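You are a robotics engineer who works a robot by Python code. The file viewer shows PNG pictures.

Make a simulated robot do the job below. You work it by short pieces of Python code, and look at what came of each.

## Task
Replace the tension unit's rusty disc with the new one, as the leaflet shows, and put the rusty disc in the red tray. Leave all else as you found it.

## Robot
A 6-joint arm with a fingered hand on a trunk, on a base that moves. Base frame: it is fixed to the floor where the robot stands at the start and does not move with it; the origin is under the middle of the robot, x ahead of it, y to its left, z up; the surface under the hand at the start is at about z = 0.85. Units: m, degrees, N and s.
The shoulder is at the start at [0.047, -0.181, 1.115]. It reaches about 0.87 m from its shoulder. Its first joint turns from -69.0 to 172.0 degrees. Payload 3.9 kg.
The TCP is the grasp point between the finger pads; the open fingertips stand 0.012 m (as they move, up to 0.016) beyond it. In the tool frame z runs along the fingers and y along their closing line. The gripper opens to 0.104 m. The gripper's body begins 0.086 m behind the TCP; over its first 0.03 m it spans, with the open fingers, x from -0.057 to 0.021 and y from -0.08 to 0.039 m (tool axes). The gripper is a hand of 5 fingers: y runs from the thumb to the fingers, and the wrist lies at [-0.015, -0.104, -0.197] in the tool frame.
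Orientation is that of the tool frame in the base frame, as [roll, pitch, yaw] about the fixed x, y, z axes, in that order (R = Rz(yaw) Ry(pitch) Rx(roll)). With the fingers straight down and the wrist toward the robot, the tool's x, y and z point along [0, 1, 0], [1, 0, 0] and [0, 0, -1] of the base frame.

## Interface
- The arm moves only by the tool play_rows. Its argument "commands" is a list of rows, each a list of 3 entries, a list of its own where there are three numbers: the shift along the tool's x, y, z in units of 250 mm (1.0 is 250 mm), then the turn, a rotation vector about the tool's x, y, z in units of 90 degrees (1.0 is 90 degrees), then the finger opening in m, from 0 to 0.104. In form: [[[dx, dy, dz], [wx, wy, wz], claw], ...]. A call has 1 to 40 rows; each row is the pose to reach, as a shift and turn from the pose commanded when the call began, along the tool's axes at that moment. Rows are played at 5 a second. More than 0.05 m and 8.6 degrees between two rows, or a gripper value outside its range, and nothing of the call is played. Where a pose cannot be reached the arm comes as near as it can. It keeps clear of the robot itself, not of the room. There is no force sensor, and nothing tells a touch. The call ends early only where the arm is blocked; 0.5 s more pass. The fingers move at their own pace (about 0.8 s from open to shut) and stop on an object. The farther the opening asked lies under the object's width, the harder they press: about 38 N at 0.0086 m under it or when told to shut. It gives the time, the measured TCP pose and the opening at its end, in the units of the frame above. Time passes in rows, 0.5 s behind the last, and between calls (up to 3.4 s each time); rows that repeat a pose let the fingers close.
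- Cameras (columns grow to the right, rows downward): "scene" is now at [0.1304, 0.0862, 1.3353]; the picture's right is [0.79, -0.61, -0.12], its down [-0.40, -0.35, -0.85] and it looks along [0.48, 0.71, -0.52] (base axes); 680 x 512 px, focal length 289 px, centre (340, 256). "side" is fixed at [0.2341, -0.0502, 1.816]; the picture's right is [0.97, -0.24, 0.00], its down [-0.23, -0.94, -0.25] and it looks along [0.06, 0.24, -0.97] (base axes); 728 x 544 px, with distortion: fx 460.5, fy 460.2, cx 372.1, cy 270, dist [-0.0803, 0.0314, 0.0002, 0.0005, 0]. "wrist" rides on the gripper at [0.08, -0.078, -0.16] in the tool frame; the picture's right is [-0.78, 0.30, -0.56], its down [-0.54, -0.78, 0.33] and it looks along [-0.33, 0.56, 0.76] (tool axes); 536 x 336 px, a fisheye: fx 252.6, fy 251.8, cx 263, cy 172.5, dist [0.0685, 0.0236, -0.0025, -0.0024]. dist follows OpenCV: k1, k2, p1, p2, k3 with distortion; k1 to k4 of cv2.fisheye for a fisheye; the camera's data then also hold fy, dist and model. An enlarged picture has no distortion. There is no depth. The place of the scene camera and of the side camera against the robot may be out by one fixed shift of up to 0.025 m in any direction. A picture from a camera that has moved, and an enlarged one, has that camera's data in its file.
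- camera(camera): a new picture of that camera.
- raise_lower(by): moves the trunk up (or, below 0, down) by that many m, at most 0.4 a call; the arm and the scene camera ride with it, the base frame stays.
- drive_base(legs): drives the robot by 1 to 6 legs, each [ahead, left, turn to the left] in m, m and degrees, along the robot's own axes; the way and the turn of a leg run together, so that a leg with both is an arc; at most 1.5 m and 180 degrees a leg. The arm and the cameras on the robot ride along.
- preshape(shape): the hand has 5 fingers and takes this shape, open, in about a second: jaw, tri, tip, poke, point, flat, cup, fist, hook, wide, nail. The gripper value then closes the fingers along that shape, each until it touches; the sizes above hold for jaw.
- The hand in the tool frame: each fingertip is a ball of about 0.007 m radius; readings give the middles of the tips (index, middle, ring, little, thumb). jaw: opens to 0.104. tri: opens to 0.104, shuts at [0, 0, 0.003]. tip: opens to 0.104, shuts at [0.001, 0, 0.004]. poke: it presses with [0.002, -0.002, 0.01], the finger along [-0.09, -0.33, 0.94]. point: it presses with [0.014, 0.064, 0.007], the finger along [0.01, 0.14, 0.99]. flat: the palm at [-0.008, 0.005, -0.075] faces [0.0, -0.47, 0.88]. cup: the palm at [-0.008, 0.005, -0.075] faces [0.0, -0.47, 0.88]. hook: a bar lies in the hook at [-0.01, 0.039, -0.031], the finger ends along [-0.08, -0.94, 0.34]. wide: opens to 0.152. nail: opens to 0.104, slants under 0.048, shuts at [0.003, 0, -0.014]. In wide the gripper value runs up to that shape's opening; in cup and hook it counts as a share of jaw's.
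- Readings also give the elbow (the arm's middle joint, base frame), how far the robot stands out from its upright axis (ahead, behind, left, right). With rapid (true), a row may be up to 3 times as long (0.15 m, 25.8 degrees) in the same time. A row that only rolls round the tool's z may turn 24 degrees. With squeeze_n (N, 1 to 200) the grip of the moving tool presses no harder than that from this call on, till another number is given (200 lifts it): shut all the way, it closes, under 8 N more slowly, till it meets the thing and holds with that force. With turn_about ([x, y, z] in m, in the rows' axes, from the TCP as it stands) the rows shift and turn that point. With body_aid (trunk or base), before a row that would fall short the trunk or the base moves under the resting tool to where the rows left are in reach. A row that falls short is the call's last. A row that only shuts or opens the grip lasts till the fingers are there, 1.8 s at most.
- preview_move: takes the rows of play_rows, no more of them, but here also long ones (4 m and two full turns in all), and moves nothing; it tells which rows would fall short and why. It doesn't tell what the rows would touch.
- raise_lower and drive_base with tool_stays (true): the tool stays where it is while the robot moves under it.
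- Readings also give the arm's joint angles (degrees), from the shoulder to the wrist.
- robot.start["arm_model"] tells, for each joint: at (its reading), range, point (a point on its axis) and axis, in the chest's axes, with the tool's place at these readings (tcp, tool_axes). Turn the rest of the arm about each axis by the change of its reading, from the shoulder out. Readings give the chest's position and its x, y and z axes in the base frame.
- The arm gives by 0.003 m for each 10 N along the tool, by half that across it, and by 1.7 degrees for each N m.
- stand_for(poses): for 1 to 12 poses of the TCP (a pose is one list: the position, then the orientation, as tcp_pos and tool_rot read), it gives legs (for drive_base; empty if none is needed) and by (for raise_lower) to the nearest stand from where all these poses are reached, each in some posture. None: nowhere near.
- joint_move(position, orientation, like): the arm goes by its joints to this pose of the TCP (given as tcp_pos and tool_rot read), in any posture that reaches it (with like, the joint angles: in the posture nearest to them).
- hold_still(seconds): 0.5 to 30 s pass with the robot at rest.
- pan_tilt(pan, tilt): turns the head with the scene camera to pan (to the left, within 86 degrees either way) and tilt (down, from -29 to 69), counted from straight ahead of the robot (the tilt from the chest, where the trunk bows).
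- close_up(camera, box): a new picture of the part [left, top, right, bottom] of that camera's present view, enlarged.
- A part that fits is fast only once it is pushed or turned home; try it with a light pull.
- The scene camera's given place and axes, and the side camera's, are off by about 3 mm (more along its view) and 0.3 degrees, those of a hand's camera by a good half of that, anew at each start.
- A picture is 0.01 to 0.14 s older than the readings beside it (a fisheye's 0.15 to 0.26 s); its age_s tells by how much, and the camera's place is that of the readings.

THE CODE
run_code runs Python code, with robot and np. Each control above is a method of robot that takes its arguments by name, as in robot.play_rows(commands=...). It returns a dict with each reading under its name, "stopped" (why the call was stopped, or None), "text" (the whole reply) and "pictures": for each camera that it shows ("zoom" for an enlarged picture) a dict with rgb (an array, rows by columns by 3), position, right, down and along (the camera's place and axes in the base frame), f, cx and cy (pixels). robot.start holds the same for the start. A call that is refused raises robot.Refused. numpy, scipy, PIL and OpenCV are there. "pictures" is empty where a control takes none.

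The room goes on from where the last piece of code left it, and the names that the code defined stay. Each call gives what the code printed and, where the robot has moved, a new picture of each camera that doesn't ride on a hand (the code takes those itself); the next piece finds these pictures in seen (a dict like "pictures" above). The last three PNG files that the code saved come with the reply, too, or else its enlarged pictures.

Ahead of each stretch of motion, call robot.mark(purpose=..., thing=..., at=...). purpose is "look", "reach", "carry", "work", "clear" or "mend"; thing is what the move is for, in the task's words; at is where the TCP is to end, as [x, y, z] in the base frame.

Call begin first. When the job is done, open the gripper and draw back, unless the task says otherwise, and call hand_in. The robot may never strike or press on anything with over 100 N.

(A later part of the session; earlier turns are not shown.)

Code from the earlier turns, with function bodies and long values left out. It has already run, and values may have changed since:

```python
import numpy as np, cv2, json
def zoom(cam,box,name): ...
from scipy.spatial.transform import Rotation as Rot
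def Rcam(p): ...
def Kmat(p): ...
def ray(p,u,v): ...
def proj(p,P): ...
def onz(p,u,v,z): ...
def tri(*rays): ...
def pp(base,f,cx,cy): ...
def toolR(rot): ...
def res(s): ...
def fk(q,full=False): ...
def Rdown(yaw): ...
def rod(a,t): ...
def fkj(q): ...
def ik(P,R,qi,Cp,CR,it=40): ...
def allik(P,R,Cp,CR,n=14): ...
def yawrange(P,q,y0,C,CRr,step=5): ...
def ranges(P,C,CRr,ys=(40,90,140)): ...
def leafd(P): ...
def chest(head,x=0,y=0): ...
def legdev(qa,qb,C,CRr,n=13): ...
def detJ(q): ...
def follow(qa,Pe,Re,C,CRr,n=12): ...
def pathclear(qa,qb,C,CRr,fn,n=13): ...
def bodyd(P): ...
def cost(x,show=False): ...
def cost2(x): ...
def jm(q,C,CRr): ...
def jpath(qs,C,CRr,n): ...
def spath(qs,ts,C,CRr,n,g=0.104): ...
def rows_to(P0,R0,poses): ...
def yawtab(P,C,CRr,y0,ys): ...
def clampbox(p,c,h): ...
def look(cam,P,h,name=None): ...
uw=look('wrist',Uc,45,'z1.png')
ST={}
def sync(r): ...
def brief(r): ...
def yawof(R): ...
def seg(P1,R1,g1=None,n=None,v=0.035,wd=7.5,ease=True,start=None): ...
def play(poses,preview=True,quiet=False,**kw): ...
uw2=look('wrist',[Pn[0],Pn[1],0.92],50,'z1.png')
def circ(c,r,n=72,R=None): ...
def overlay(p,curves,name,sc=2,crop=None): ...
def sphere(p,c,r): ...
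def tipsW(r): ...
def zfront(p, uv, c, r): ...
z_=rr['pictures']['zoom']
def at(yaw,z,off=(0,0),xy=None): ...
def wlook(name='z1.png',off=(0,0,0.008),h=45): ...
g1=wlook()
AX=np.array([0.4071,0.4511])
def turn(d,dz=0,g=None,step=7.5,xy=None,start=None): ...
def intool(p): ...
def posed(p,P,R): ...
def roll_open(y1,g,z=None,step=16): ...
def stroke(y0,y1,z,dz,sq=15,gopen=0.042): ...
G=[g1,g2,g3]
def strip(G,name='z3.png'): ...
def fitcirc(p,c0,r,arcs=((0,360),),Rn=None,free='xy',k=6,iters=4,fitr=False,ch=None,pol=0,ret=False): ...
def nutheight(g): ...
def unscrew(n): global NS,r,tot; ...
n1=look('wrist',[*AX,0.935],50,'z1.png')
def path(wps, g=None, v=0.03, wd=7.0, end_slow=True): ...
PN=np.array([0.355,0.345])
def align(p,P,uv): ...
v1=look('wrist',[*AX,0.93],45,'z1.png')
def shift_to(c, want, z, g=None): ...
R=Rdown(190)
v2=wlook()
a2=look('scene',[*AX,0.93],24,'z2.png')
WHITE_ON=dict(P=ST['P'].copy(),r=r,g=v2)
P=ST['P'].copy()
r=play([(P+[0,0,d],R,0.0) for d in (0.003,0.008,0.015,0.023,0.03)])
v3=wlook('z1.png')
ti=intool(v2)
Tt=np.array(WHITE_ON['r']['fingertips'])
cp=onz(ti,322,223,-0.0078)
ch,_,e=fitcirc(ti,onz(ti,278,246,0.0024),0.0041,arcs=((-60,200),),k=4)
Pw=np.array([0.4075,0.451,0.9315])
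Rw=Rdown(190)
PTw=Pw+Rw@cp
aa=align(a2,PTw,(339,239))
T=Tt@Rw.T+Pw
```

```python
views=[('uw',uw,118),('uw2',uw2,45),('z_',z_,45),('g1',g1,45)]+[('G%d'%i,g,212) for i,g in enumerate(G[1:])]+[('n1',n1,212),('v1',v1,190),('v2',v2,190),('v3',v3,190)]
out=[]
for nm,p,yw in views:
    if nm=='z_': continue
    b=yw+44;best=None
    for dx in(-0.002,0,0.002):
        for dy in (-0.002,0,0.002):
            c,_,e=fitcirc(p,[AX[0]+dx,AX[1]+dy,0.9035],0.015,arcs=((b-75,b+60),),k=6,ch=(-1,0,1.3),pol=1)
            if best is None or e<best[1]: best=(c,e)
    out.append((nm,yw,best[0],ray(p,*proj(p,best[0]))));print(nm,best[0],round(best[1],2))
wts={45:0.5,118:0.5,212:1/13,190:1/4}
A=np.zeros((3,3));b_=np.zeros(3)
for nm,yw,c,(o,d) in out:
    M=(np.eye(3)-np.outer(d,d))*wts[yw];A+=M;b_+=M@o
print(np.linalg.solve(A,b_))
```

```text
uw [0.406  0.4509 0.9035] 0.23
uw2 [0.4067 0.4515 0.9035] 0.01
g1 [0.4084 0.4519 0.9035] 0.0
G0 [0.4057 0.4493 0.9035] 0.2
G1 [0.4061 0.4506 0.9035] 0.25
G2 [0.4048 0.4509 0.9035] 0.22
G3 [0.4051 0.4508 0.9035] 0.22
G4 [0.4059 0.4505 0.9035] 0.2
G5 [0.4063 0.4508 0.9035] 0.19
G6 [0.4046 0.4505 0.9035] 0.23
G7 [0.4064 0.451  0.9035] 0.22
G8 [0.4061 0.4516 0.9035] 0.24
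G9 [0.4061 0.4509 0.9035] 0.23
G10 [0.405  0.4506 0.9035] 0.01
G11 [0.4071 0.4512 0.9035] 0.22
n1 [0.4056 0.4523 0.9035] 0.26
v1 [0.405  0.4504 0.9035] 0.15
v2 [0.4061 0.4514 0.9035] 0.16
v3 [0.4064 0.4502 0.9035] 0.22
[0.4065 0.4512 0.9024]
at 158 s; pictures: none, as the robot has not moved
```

```python
ZP=0.9365
ti=intool(v3);cp=onz(ti,206,273,0.9618-ZP);print(cp)
c2,r2,e=fitcirc(ti,[*cp[:2],0.9618-0.9025],0.015,arcs=((-40,80),),k=8,ch=(-1,0,1.3),pol=1);print('rust',c2,e)
cm=(cp+c2)/2
P=shift_to(cm,(-0.001,0.0002),0.9287);print(P)
robot.mark(purpose='mend',thing='white washer (grip again)',at=P.tolist())
R=Rdown(190);P0_=ST['P'].copy()
r=play([(P0_,R,0.032)]+seg(P,R,0.032,n=4,start=(P0_,R,0.032))+[(P,R,0.032),(P,R,0.0)],squeeze_n=8)
v2=wlook();a2=look('scene',[*AX,0.93],24,'z2.png')
```

```text
[-0.0001  0.001   0.0253]
rust [0.0006 0.0007 0.0593] 0.2521400631800322
[0.4059 0.45   0.9287]
t 161.9 tcp [0.4058, 0.4503, 0.9268] rot [-180.0, 0.0, -169.9] grip 0.0088 stop None q [6.1, 42.6, 0.0, 102.7, 68.9, -77.6, -42.4] 
 tips [[0.0088, 0.0107, 0.0035], [-0.0088, 0.012, 0.0049], [-0.0246, -0.0064, -0.0602], [-0.0361, -0.0076, -0.0659], [0.001, -0.0143, 0.0034]]
at 162 s; pictures: scene, side, z1.png, z2.png
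```

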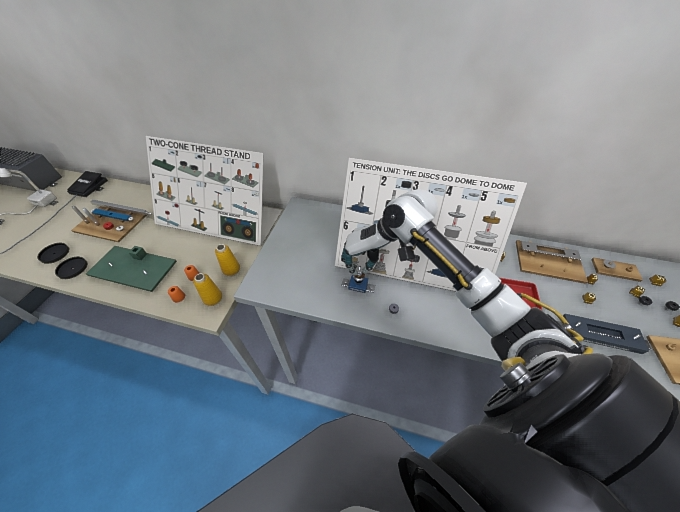

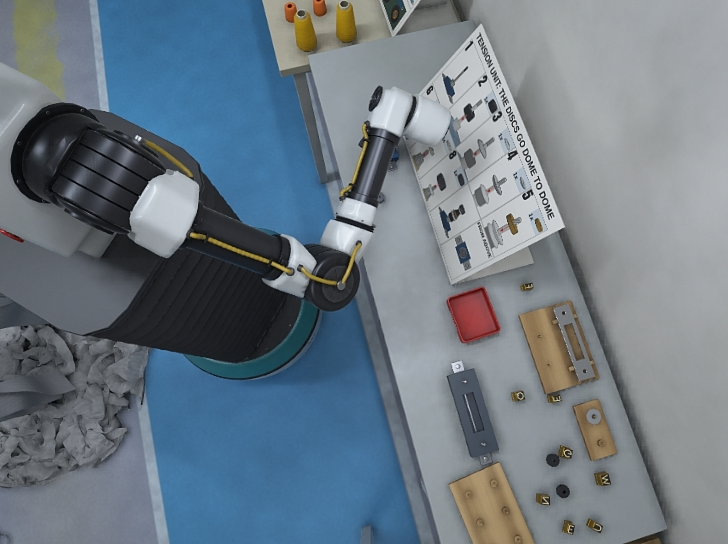

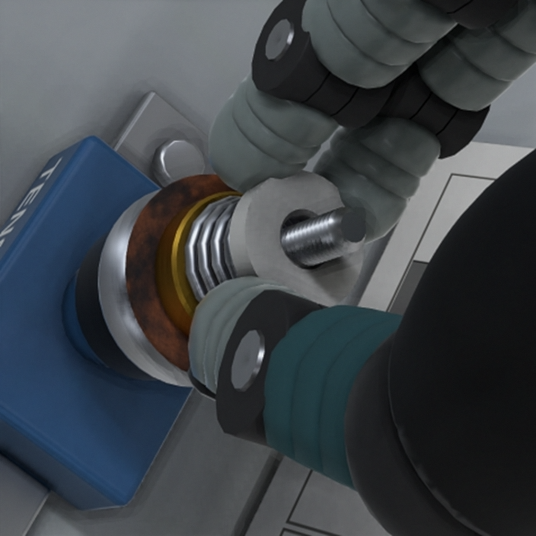

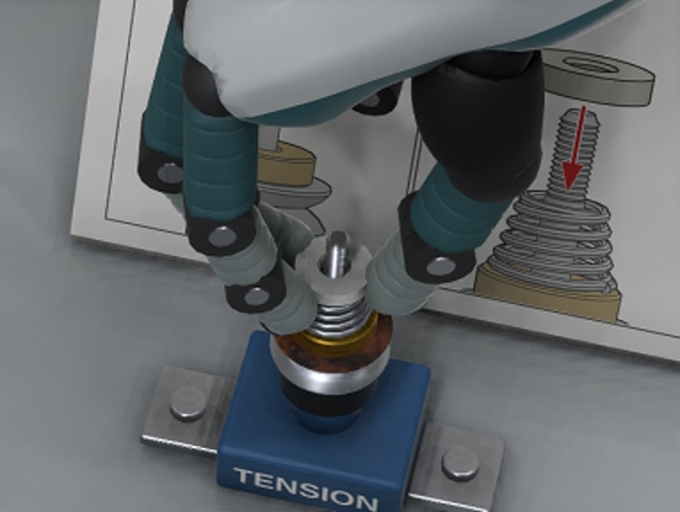

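```python
WHITE_ON=dict(P=ST['P'].copy(),r=r,g=v2)
robot.mark(purpose='carry',thing='white washer (set aside)',at=[*PN.tolist(),0.873])
P=ST['P'].copy()
r=play([(P+[0,0,d],R,0.0) for d in (0.002,0.005,0.010,0.016,0.023,0.03,0.035)])
v3=wlook('z1.png',off=(0,0,0.015));a2=look('scene',[*AX,0.94],24,'z2.png')
```

```text
t 163.9 tcp [0.4066, 0.4518, 0.9633] rot [-180.0, 0.0, -169.9] grip 0.0087 stop None q [7.1, 46.5, 0.0, 106.5, 72.0, -78.8, -38.0] 
 tips [[0.0088, 0.0107, 0.0035], [-0.0088, 0.012, 0.0049], [-0.0249, -0.0055, -0.0652], [-0.0368, -0.0052, -0.07], [0.001, -0.0143, 0.0034]]
at 164 s; pictures: scene, side, z1.png, z2.png
```

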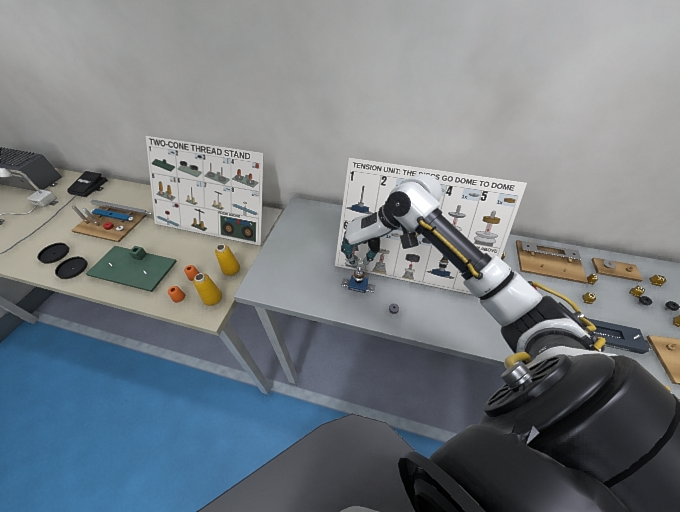

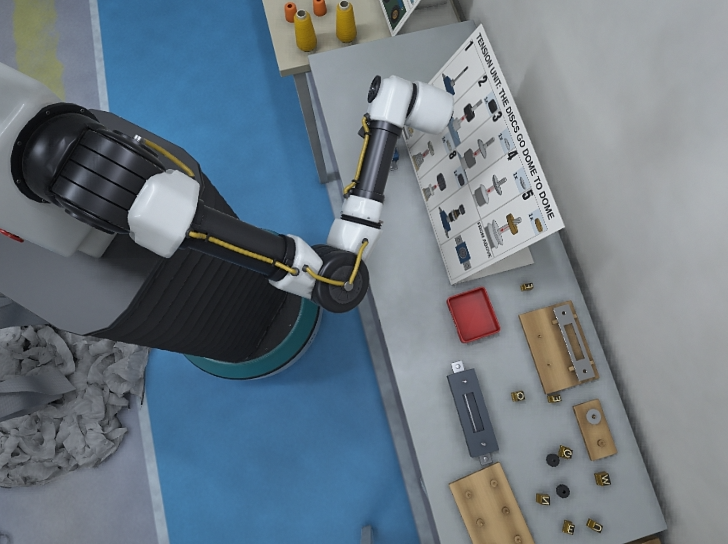

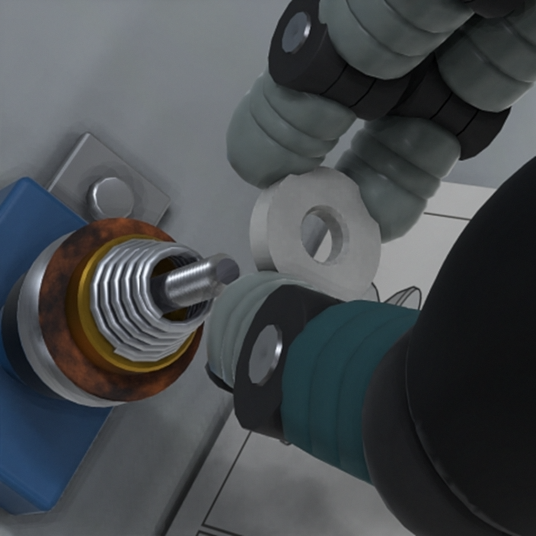

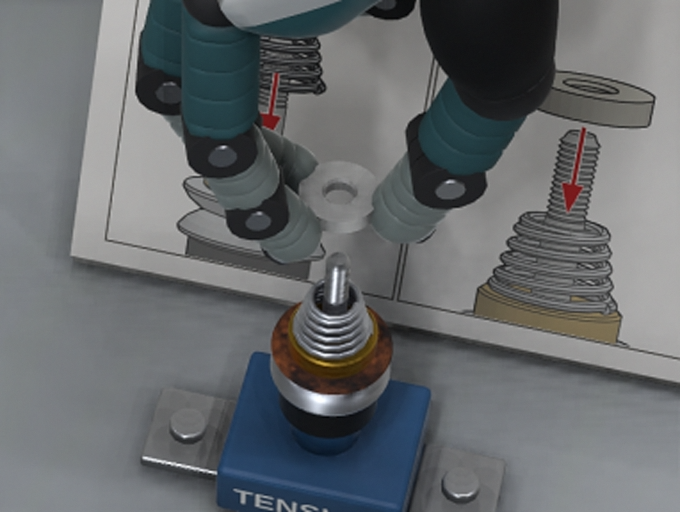

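```python
ti=intool(v3)
print('white in hand',fitcirc(ti,onz(ti,323,234,0.001),0.0041,k=4))
print('post',onz(ti,226,271,0.9633-ZP))
PW=np.array([0.352,0.278])
robot.mark(purpose='carry',thing='white washer (set aside on the table)',at=[*PW.tolist(),0.8635])
r=play(path([([0.385,0.40,0.962],188),([PW[0],PW[1]+0.006,0.905],180),([*PW,0.872],180),([*PW,0.8632],180)]))
v4=wlook('z1.png');a2=look('scene',[*PW,0.86],24,'z2.png')
```

```text
white in hand (array([-0.0022,  0.0012,  0.001 ]), 0.0041, 0.5147251495006522)
post [-0.0016  0.0004  0.0268]
would fall short: row 5, 6, 7, 8, 9, 10, 11, 12, 13, 14 (row 5: the arm can't take that pose from this posture; short by 0.017 m and 1.0 degrees; no clear posture reaches the last pose from here; it does with the base 0.0 m ahead and 0.1 to the left; it does with the tool turned by [-15.0, 0.0, 0.0] degrees about the base axes; with body_aid the robot looks for a place from which the rows are in reach)
fingertips at the last pose, as now bent (base frame): [[0.343, 0.29, 0.859], [0.361, 0.291, 0.858], [0.377, 0.274, 0.928], [0.389, 0.274, 0.933], [0.352, 0.265, 0.86]]
Traceback (most recent call last):
  File "code58", line 7, in <module>
    r=play(path([([0.385,0.40,0.962],188),([PW[0],PW[1]+0.006,0.905],180),([*PW,0.872],180),([*PW,0.8632],180)]))
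  File "code30", line 26, in play
    if 'every row is in reach' not in t: print(t);raise RuntimeError('preview')
                                                  ^^^^^^^^^^^^^^^^^^^^^^^^^^^^^
RuntimeError: preview
at 164 s; pictures: scene, side
```

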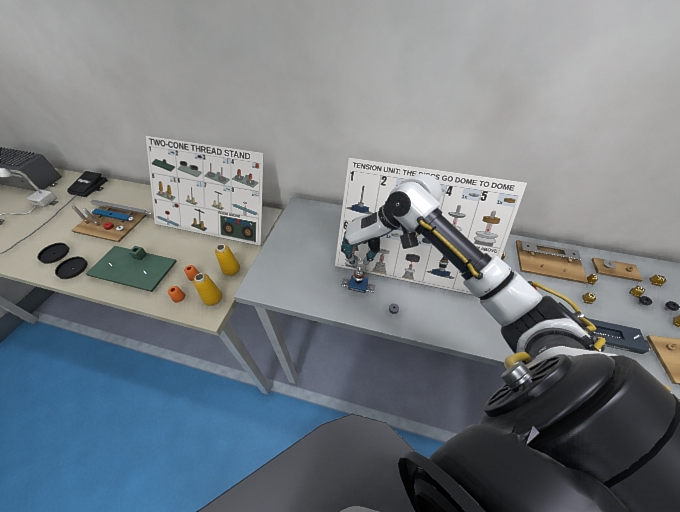

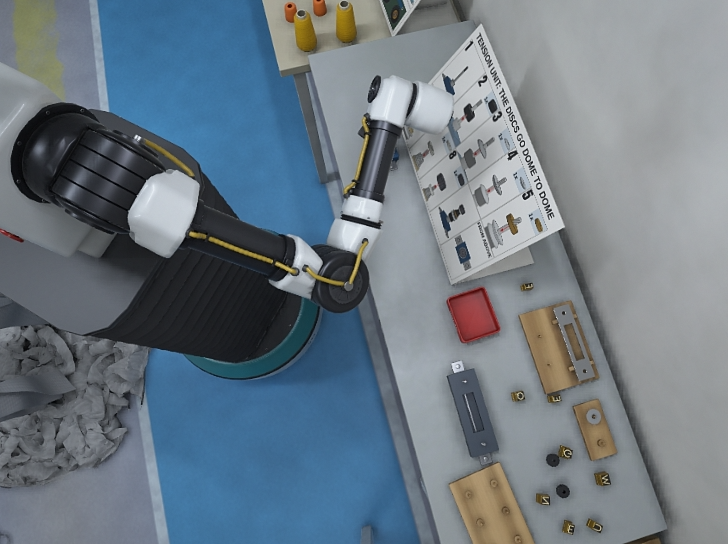

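```python
def pvok(poses):
    t=robot.preview_move(commands=rows_to(ST['P'],ST['R'],poses[:40]))['text'].split('\n')[0];return t[:110]
Cc,CRc=np.array(r['chest position']),np.array(r['chest axes']).T
for xy in ((0.335,0.40),(0.33,0.46),(0.33,0.53),(0.345,0.57),(0.345,0.63),(0.395,0.60),(0.39,0.65)):
    for yw in (190,):
        po=path([([(xy[0]+0.407)/2,(xy[1]+0.451)/2,0.965],yw),([*xy,0.91],yw),([*xy,0.862],yw)])
        q,e=ik([*xy,0.862],Rdown(yw),r['joint angles'],Cc,CRc)
        print(xy,yw,pvok(po),q.round(0),round(detJ(q),4))
```

```text
(0.335, 0.4) 190 every row is in reach [-14.  46.   0. 111.  69. -61. -43.] -0.0153
(0.33, 0.46) 190 every row is in reach [ -4.  31.   0. 108.  57. -74. -44.] -0.0218
(0.33, 0.53) 190 every row is in reach [  7.  17.   0. 100.  45. -82. -46.] -0.0286
(0.345, 0.57) 190 every row is in reach [ 15.  13.   0.  92.  41. -82. -49.] -0.033
(0.345, 0.63) 190 every row is in reach [ 23.   5.   0.  82.  34. -81. -51.] -0.037
(0.395, 0.6) 190 every row is in reach [ 26.  12.   0.  75.  41. -80. -55.] -0.036
(0.39, 0.65) 190 every row is in reach [ 33.   7.   0.  66.  36. -77. -56.] -0.0362
at 164 s; pictures: scene, side
```

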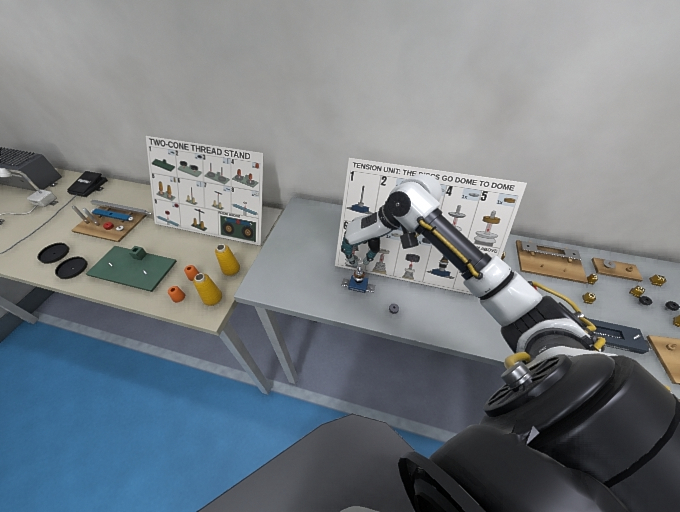

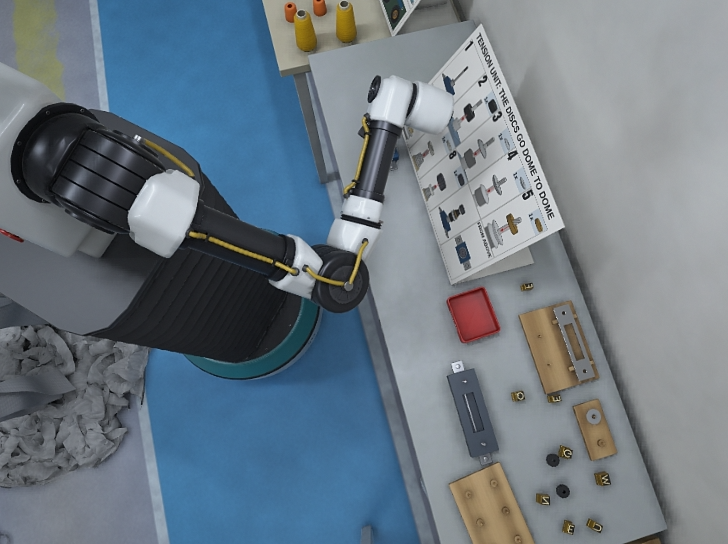

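```python
PW=np.array([0.352,0.585])
robot.mark(purpose='carry',thing='white washer (set aside on the table)',at=[*PW.tolist(),0.8635])
r=play(path([([0.385,0.51,0.962],190),([PW[0]+0.002,PW[1]-0.004,0.905],190),([*PW,0.872],190),([*PW,0.8632],190)]))
v4=wlook('z1.png');a2=look('scene',[*PW,0.86],24,'z2.png')
```

```text
t 167.2 tcp [0.3526, 0.5848, 0.8618] rot [179.9, 0.1, -169.9] grip 0.0087 stop None q [17.5, 11.2, 0.0, 89.2, 39.6, -82.6, -49.8] 
 tips [[0.0088, 0.0107, 0.0035], [-0.0088, 0.012, 0.0049], [-0.0249, -0.0055, -0.0652], [-0.0368, -0.0052, -0.07], [0.001, -0.0143, 0.0034]]
at 167 s; pictures: scene, side, z1.png, z2.png
```

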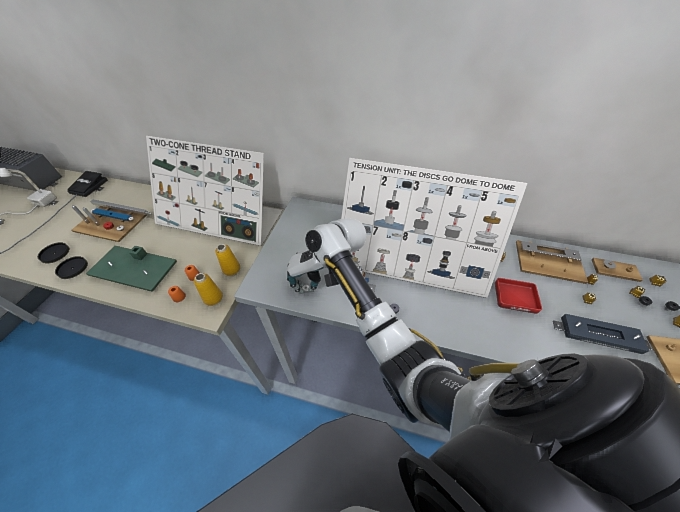

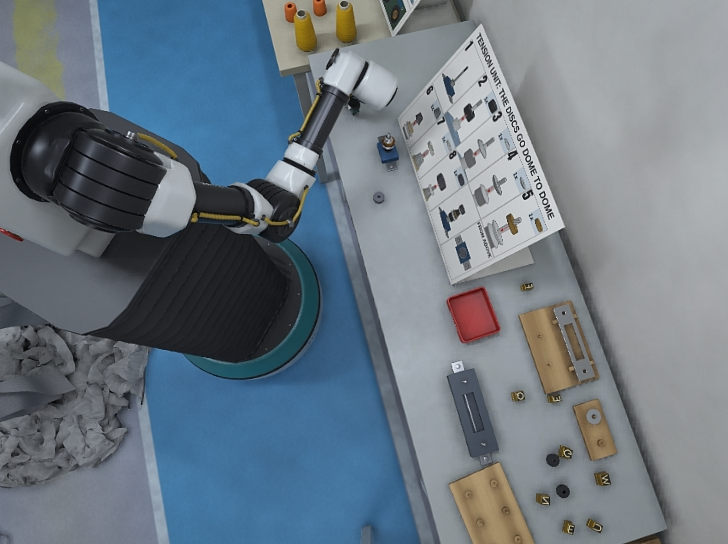

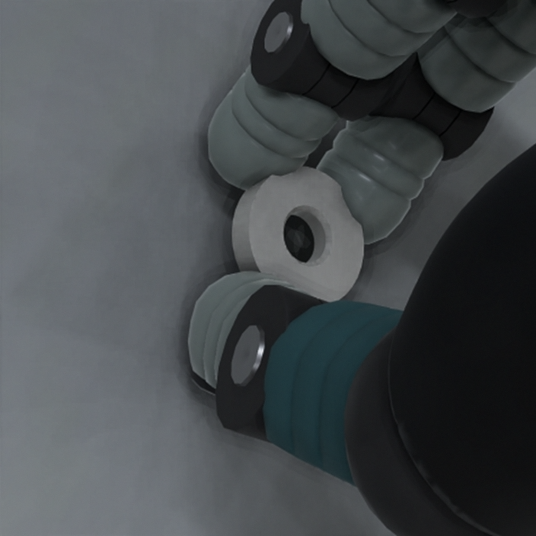

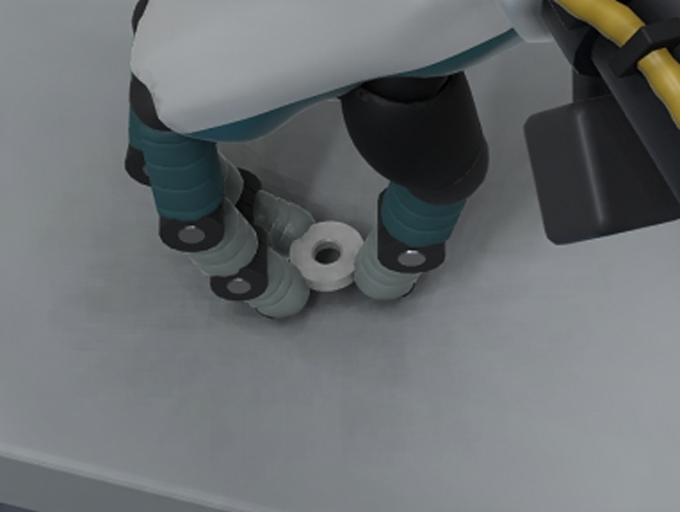

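```python
robot.mark(purpose='clear',thing='white washer',at=[*PW.tolist(),0.89])
P=ST['P'].copy();R=Rdown(190)
r=play([(P,R,0.017),(P,R,0.032)],quiet=True)
UXY=np.array([0.4059,0.4498])
robot.mark(purpose='reach',thing='spring',at=[*UXY.tolist(),0.9213])
r=play(path([([PW[0],PW[1]-0.002,0.90],190,0.032),([0.385,0.505,0.962],190,0.032),([*UXY,0.958],190,0.032),([*UXY,0.940],190,0.032)]))
v1=wlook('z1.png',off=(0,0,0.02));a3=look('scene',[*PW,0.855],24,'z3.png')
def findpost(v,zt,guess=(-0.001,0.0005),zr=0.9025,rr=0.015,ch=(-1,0,1.3),pol=1,arcs=((-40,80),)):
    ti=intool(v);best=None
    for dx in(-0.0015,0,0.0015):
        for dy in(-0.0015,0,0.0015):
            c,_,e=fitcirc(ti,[guess[0]+dx,guess[1]+dy,zt-zr],rr,arcs=arcs,k=6,ch=ch,pol=pol)
            if best is None or e<best[1]: best=(c,e)
    return best
print(findpost(v1,0.9393),proj(intool(v1),[-0.0018,0.0008,0.9393-ZP]))
```

```text
t 172.3 tcp [0.4058, 0.4501, 0.9382] rot [-180.0, 0.0, -169.9] grip 0.0316 stop None q [6.3, 44.1, 0.0, 103.9, 70.2, -77.9, -41.1] 
 tips [[0.0093, 0.0231, 0.0041], [-0.009, 0.0234, 0.004], [-0.0248, -0.007, -0.0559], [-0.0361, -0.008, -0.0621], [-0.0005, -0.0247, 0.0025]]
(array([-0.0013,  0.0019,  0.0368]), 0.22112245753684545) [350.5496 231.6485]
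at 172 s; pictures: scene, side, z1.png, z3.png
```

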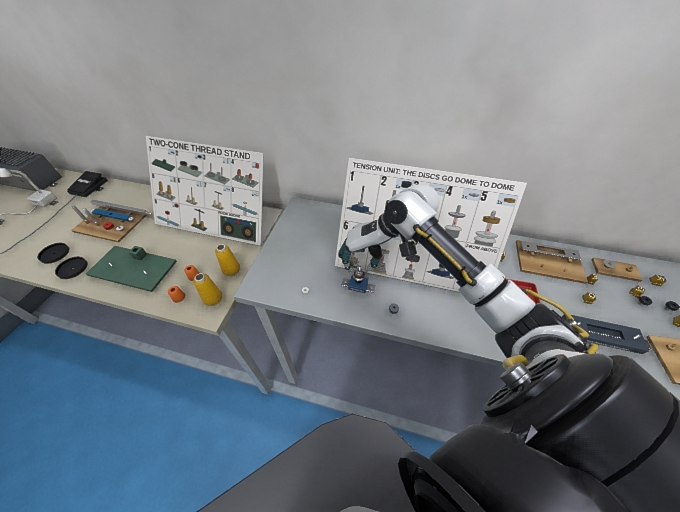

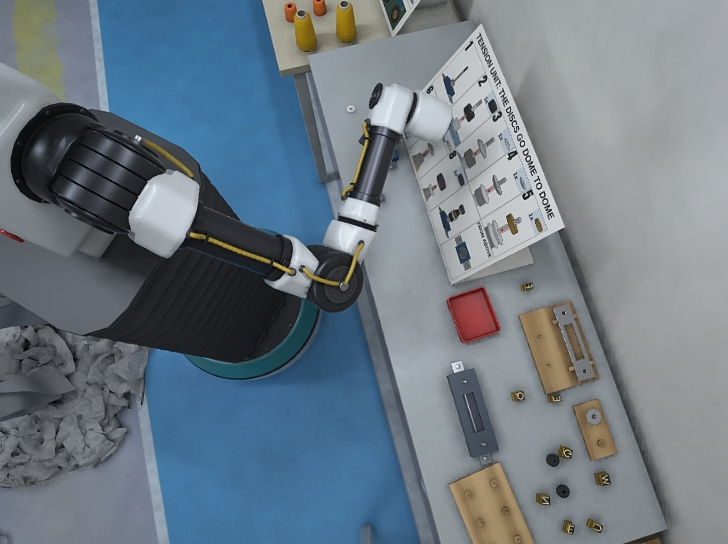

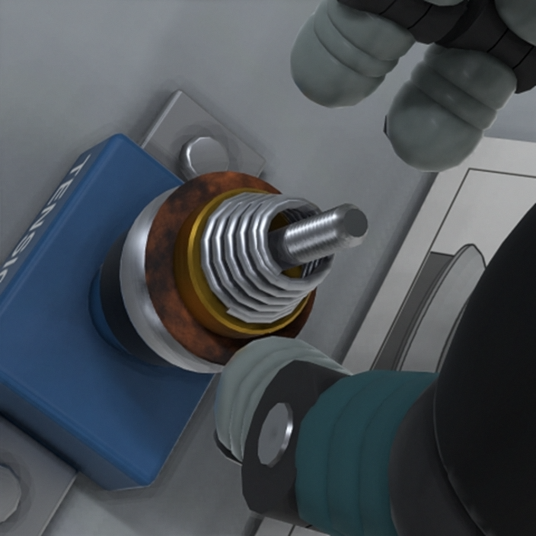

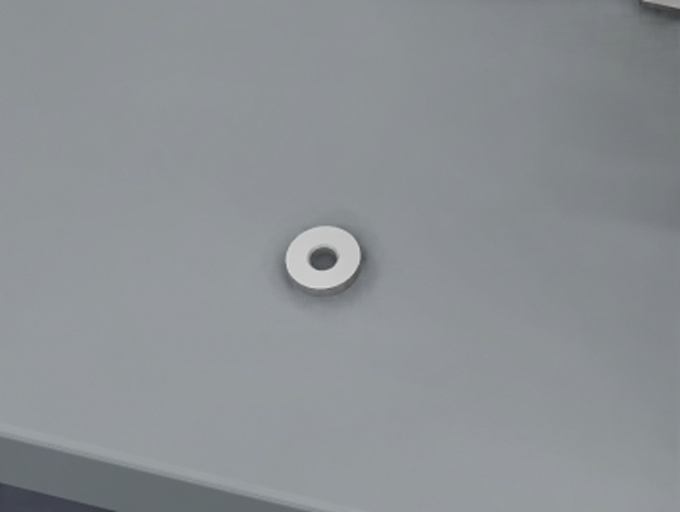

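```python
UXY=np.array([0.4058,0.4503])
P=np.array([*UXY,0.9213])
r=play(seg(P,R,0.032,n=3)+[(P,R,0.032),(P,R,0.0)],squeeze_n=6)
v2=wlook();SPR_ON=dict(P=P.copy(),r=r,g=v2)
assert 0.003<r['grip_width']<0.018
robot.mark(purpose='carry',thing='spring (set aside on the table)',at=[0.35,0.65,0.864])
r=play([(P+[0,0,d],R,0.0) for d in (0.002,0.006,0.012,0.019,0.027,0.035,0.042,0.047)])
v3=wlook('z3.png',off=(0,0,0.02));a2=look('scene',[*AX,0.935],24,'z2.png')
```

```text
t 174.5 tcp [0.4071, 0.4505, 0.9221] rot [179.9, 0.0, -169.9] grip 0.007 stop None q [5.9, 42.2, 0.0, 102.0, 68.7, -77.2, -43.3] 
 tips [[0.009, 0.0089, 0.0047], [-0.009, 0.0117, 0.0043], [-0.0254, -0.0072, -0.0573], [-0.036, -0.0081, -0.0636], [0.0, -0.0134, 0.0021]]
t 176.7 tcp [0.4046, 0.4511, 0.9693] rot [-180.0, 0.0, -169.9] grip 0.0072 stop None q [6.9, 47.3, 0.0, 107.4, 72.6, -78.7, -37.2] 
 tips [[0.009, 0.0089, 0.0047], [-0.0089, 0.0108, 0.0041], [-0.0253, -0.0061, -0.0624], [-0.0351, -0.0073, -0.0684], [0.0004, -0.0125, 0.0028]]
at 177 s; pictures: scene, side, z1.png, z3.png, z2.png
```

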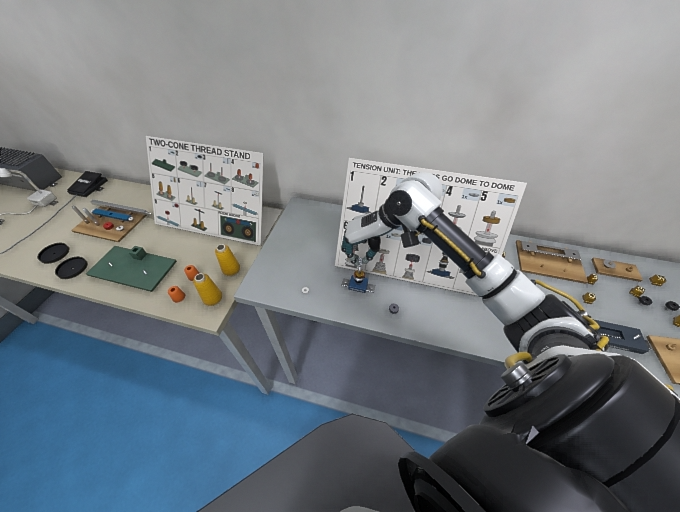

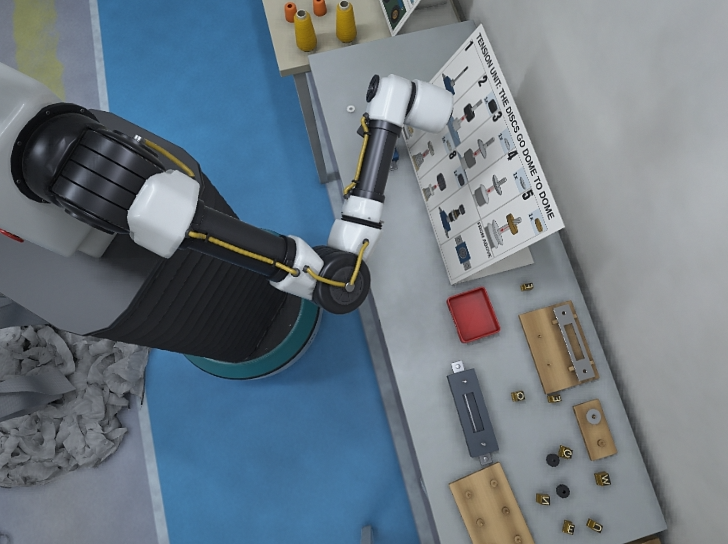

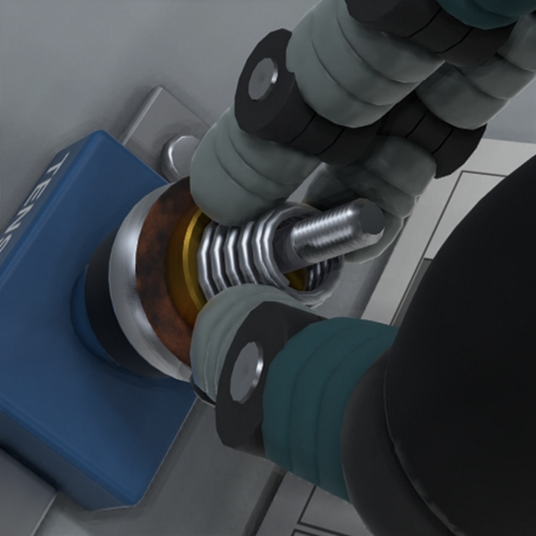

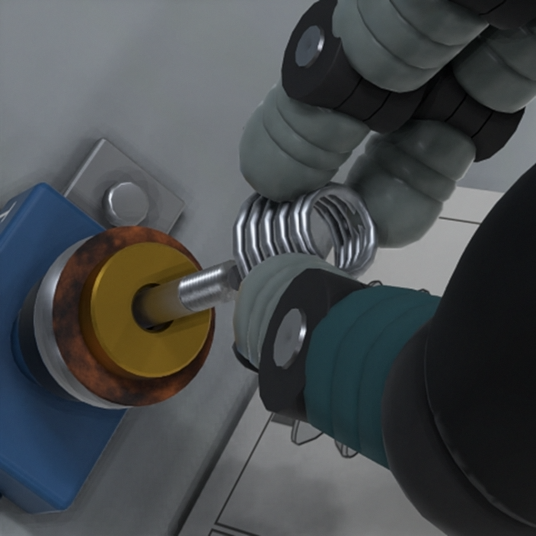

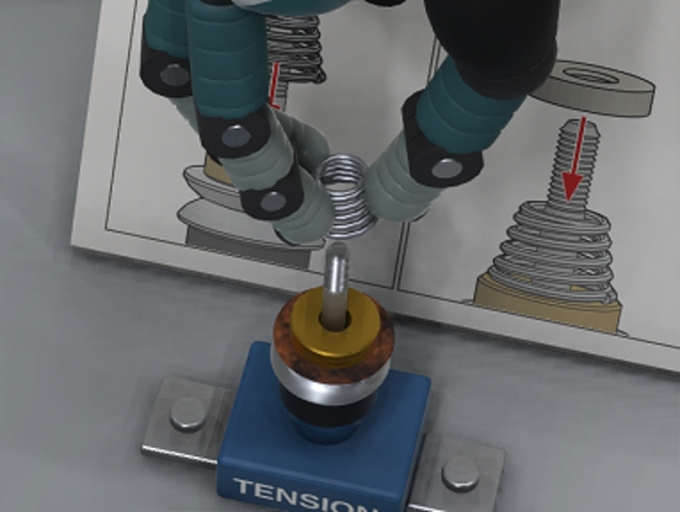

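```python
SPR_HELD=v3
PS=np.array([0.352,0.655])
r=play(path([([0.38,0.55,0.965],190),([PS[0]+0.002,PS[1]-0.006,0.905],190),([*PS,0.872],190),([*PS,0.8632],190)]))
v4=wlook('z1.png');a2=look('scene',[*PS,0.86],24,'z2.png')
```

```text
t 180.1 tcp [0.3525, 0.6562, 0.8638] rot [179.9, 0.1, -169.9] grip 0.0069 stop None q [27.2, 3.1, 0.0, 76.0, 31.9, -79.9, -51.9] 
 tips [[0.0096, 0.0073, 0.004], [-0.0089, 0.0108, 0.0041], [-0.0252, -0.0051, -0.0642], [-0.036, -0.006, -0.0686], [0.0004, -0.0125, 0.0028]]
at 180 s; pictures: scene, side, z1.png, z2.png
```

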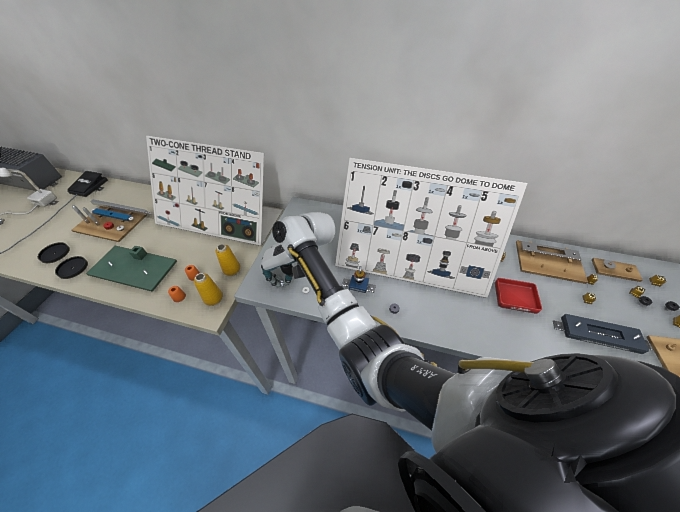

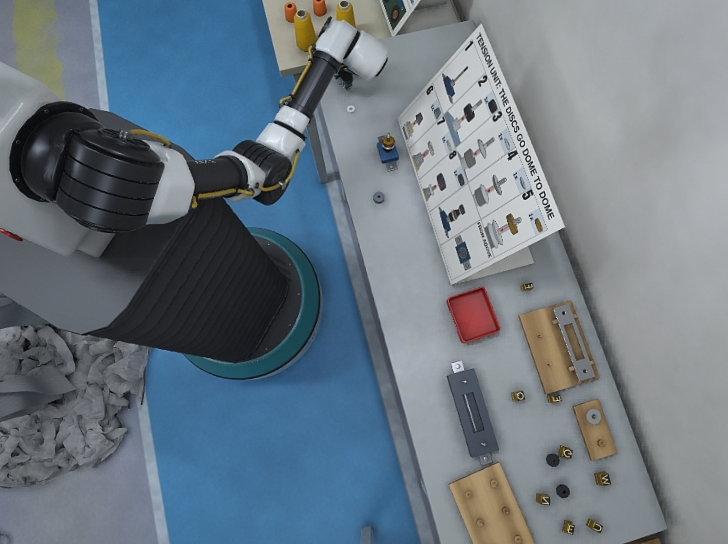

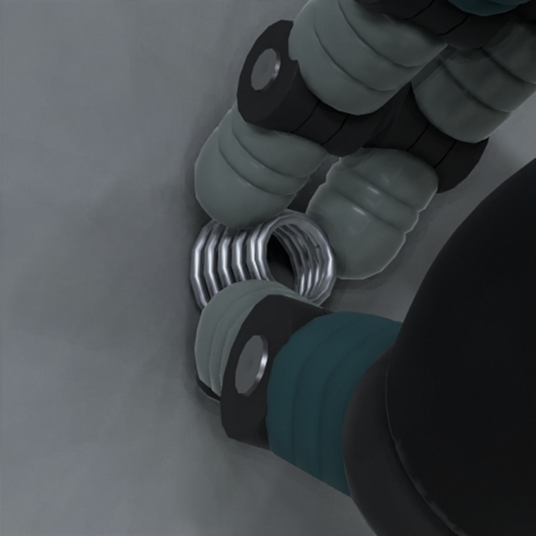

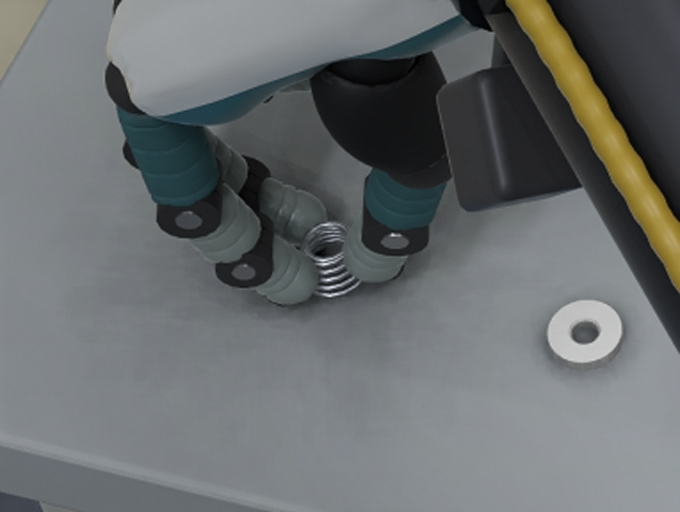

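```python
robot.mark(purpose='clear',thing='spring',at=[*PS.tolist(),0.895])
P=ST['P'].copy();R=Rdown(190)
r=play([(P,R,0.017),(P,R,0.032)],quiet=True)
robot.mark(purpose='reach',thing='brass washer',at=[*UXY.tolist(),0.9132])
r=play(path([([PS[0],PS[1]-0.002,0.905],190,0.032),([0.38,0.53,0.962],190,0.032),([*UXY,0.958],190,0.032),([*UXY,0.925],190,0.032)]))
v1=wlook('z1.png',off=(0,0,0.015));a3=look('scene',[*PS,0.855],24,'z3.png');a2=look('scene',[*AX,0.91],24,'z2.png')
ti=intool(v1)
print(findpost(v1,0.924),proj(ti,[-0.0018,0.0008,0.924-ZP]))
```

```text
t 185.5 tcp [0.4053, 0.4509, 0.9231] rot [179.9, 0.0, -169.9] grip 0.033 stop None q [5.7, 42.5, 0.0, 102.5, 69.0, -77.2, -42.8] 
 tips [[0.009, 0.0231, 0.0038], [-0.0086, 0.0226, 0.0042], [-0.0248, -0.0063, -0.0548], [-0.0359, -0.0096, -0.0619], [0.0001, -0.0238, 0.0027]]
(array([-0.0006, -0.0006,  0.0215]), 0.20432377668299656) [378.9488 221.8706]
at 186 s; pictures: scene, side, z1.png, z3.png, z2.png
```

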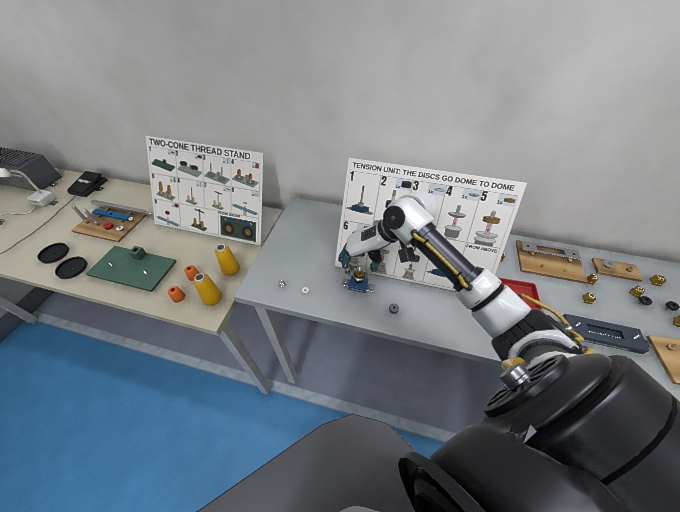

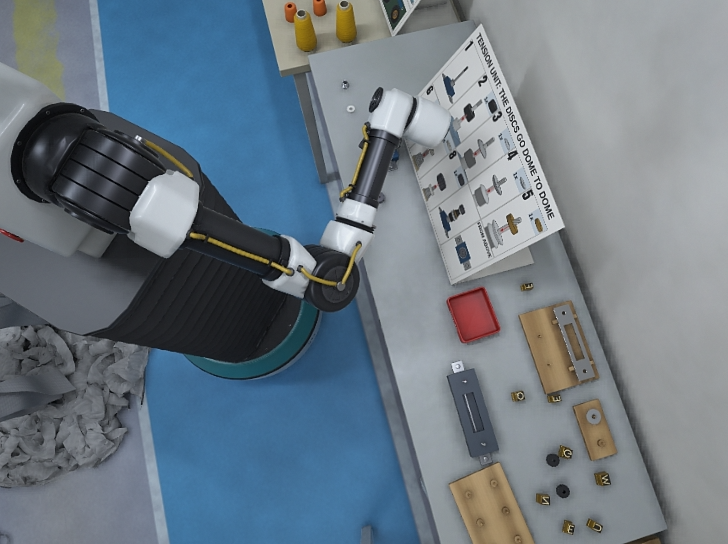

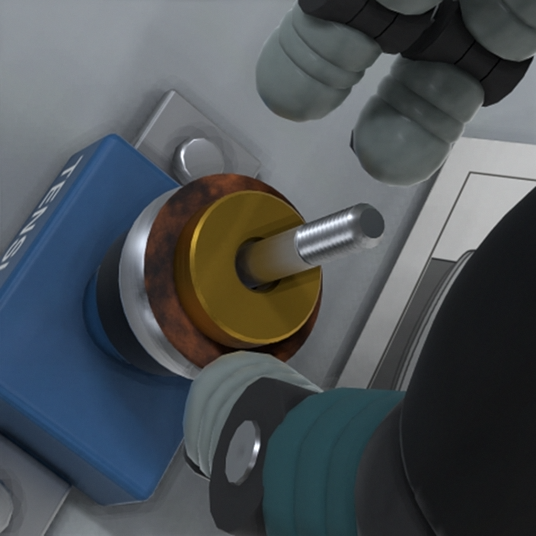

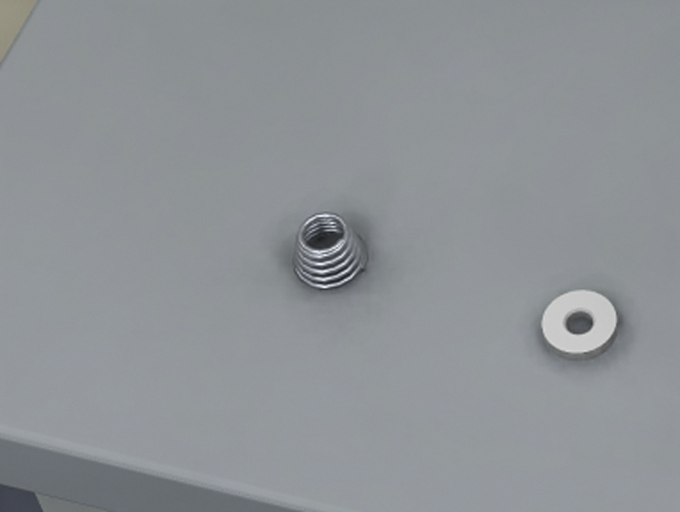

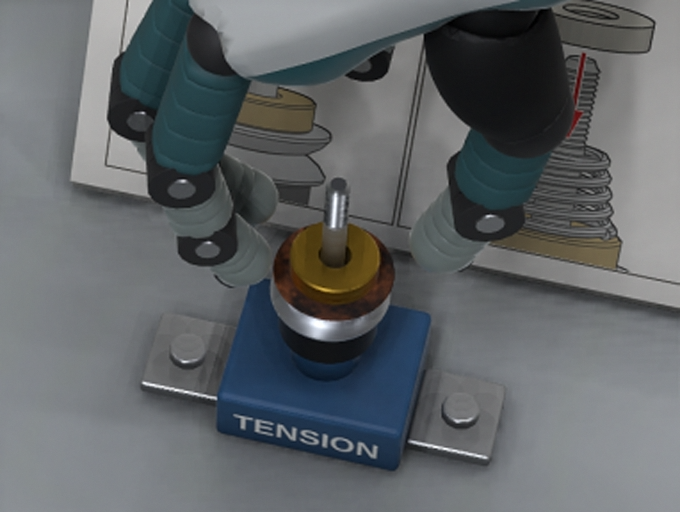

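```python
cb,rb,e=fitcirc(ti,onz(ti,259,265,0.0157),0.0041,arcs=((-80,120),),k=4);print('brass hole',cb,e)
def tilt(R,ax_deg): return R@Rot.from_euler('x',ax_deg,degrees=True).as_matrix()
Rb=tilt(Rdown(190),-2.0)
P=shift_to((-0.0008,0.0),(-0.0016,0.0006),0.9129);print(P)
r=play(seg(P,Rb,0.029,n=3)+[(P,Rb,0.029),(P,Rb,0.0)],squeeze_n=10)
v2=wlook();a2=look('scene',[*AX,0.91],24,'z2.png');BR_ON=dict(P=P.copy(),r=r,g=v2)
```

```text
brass hole [-0.0009 -0.0001  0.0157] 0.25819632596408504
[0.4051 0.4496 0.9129]
t 187.4 tcp [0.4041, 0.4492, 0.9133] rot [178.1, 0.3, -169.8] grip 0.0201 stop None q [4.2, 42.8, 0.0, 101.4, 70.6, -74.0, -45.1] 
 tips [[0.0084, 0.0128, 0.0034], [-0.0091, 0.0179, 0.0037], [-0.0244, -0.0063, -0.056], [-0.0371, -0.0075, -0.062], [-0.0004, -0.0182, 0.0035]]
at 188 s; pictures: scene, side, z1.png, z2.png
```

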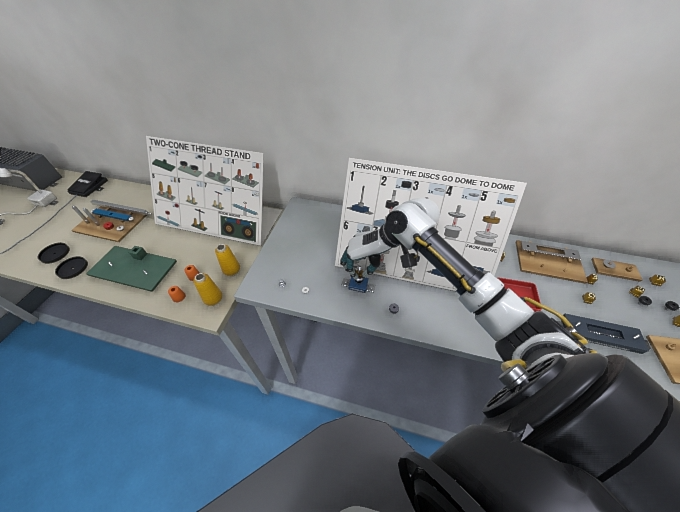

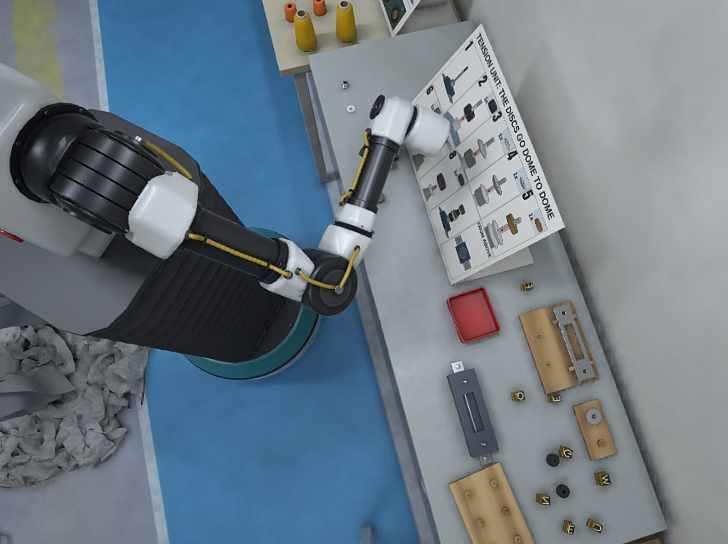

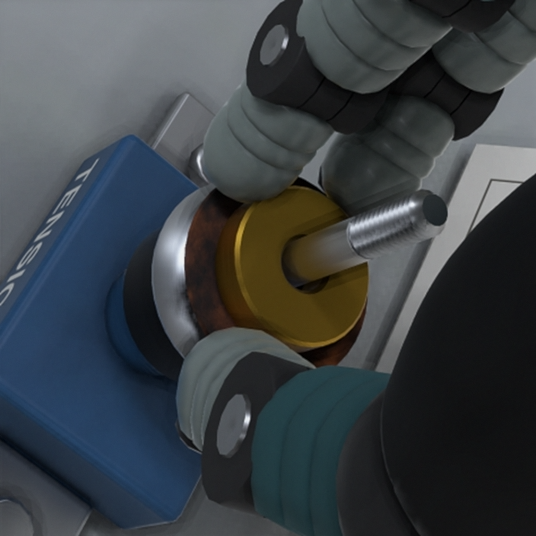

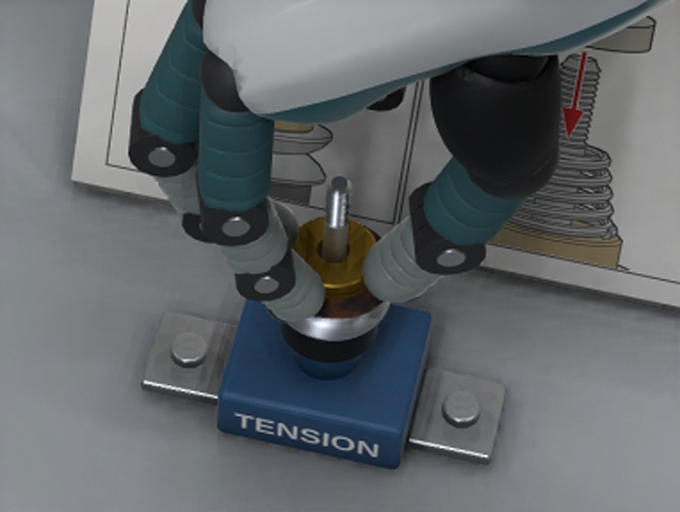

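```python
P=ST['P']+[0,0,0.001]
r=play([(P,Rb,0.0),(P,Rb,0.0)],squeeze_n=12)
v2=wlook();a2=look('scene',[*AX,0.91],16,'z2.png')
```

```text
t 189.0 tcp [0.4037, 0.4506, 0.9144] rot [178.1, -0.1, -169.9] grip 0.0153 stop None q [4.3, 42.8, 0.0, 101.4, 70.9, -74.1, -45.0] 
 tips [[0.0092, 0.0087, 0.0046], [-0.0087, 0.017, 0.005], [-0.0251, -0.006, -0.0652], [-0.037, -0.0059, -0.0702], [0.0002, -0.0136, 0.002]]
at 189 s; pictures: scene, side, z1.png, z2.png
```

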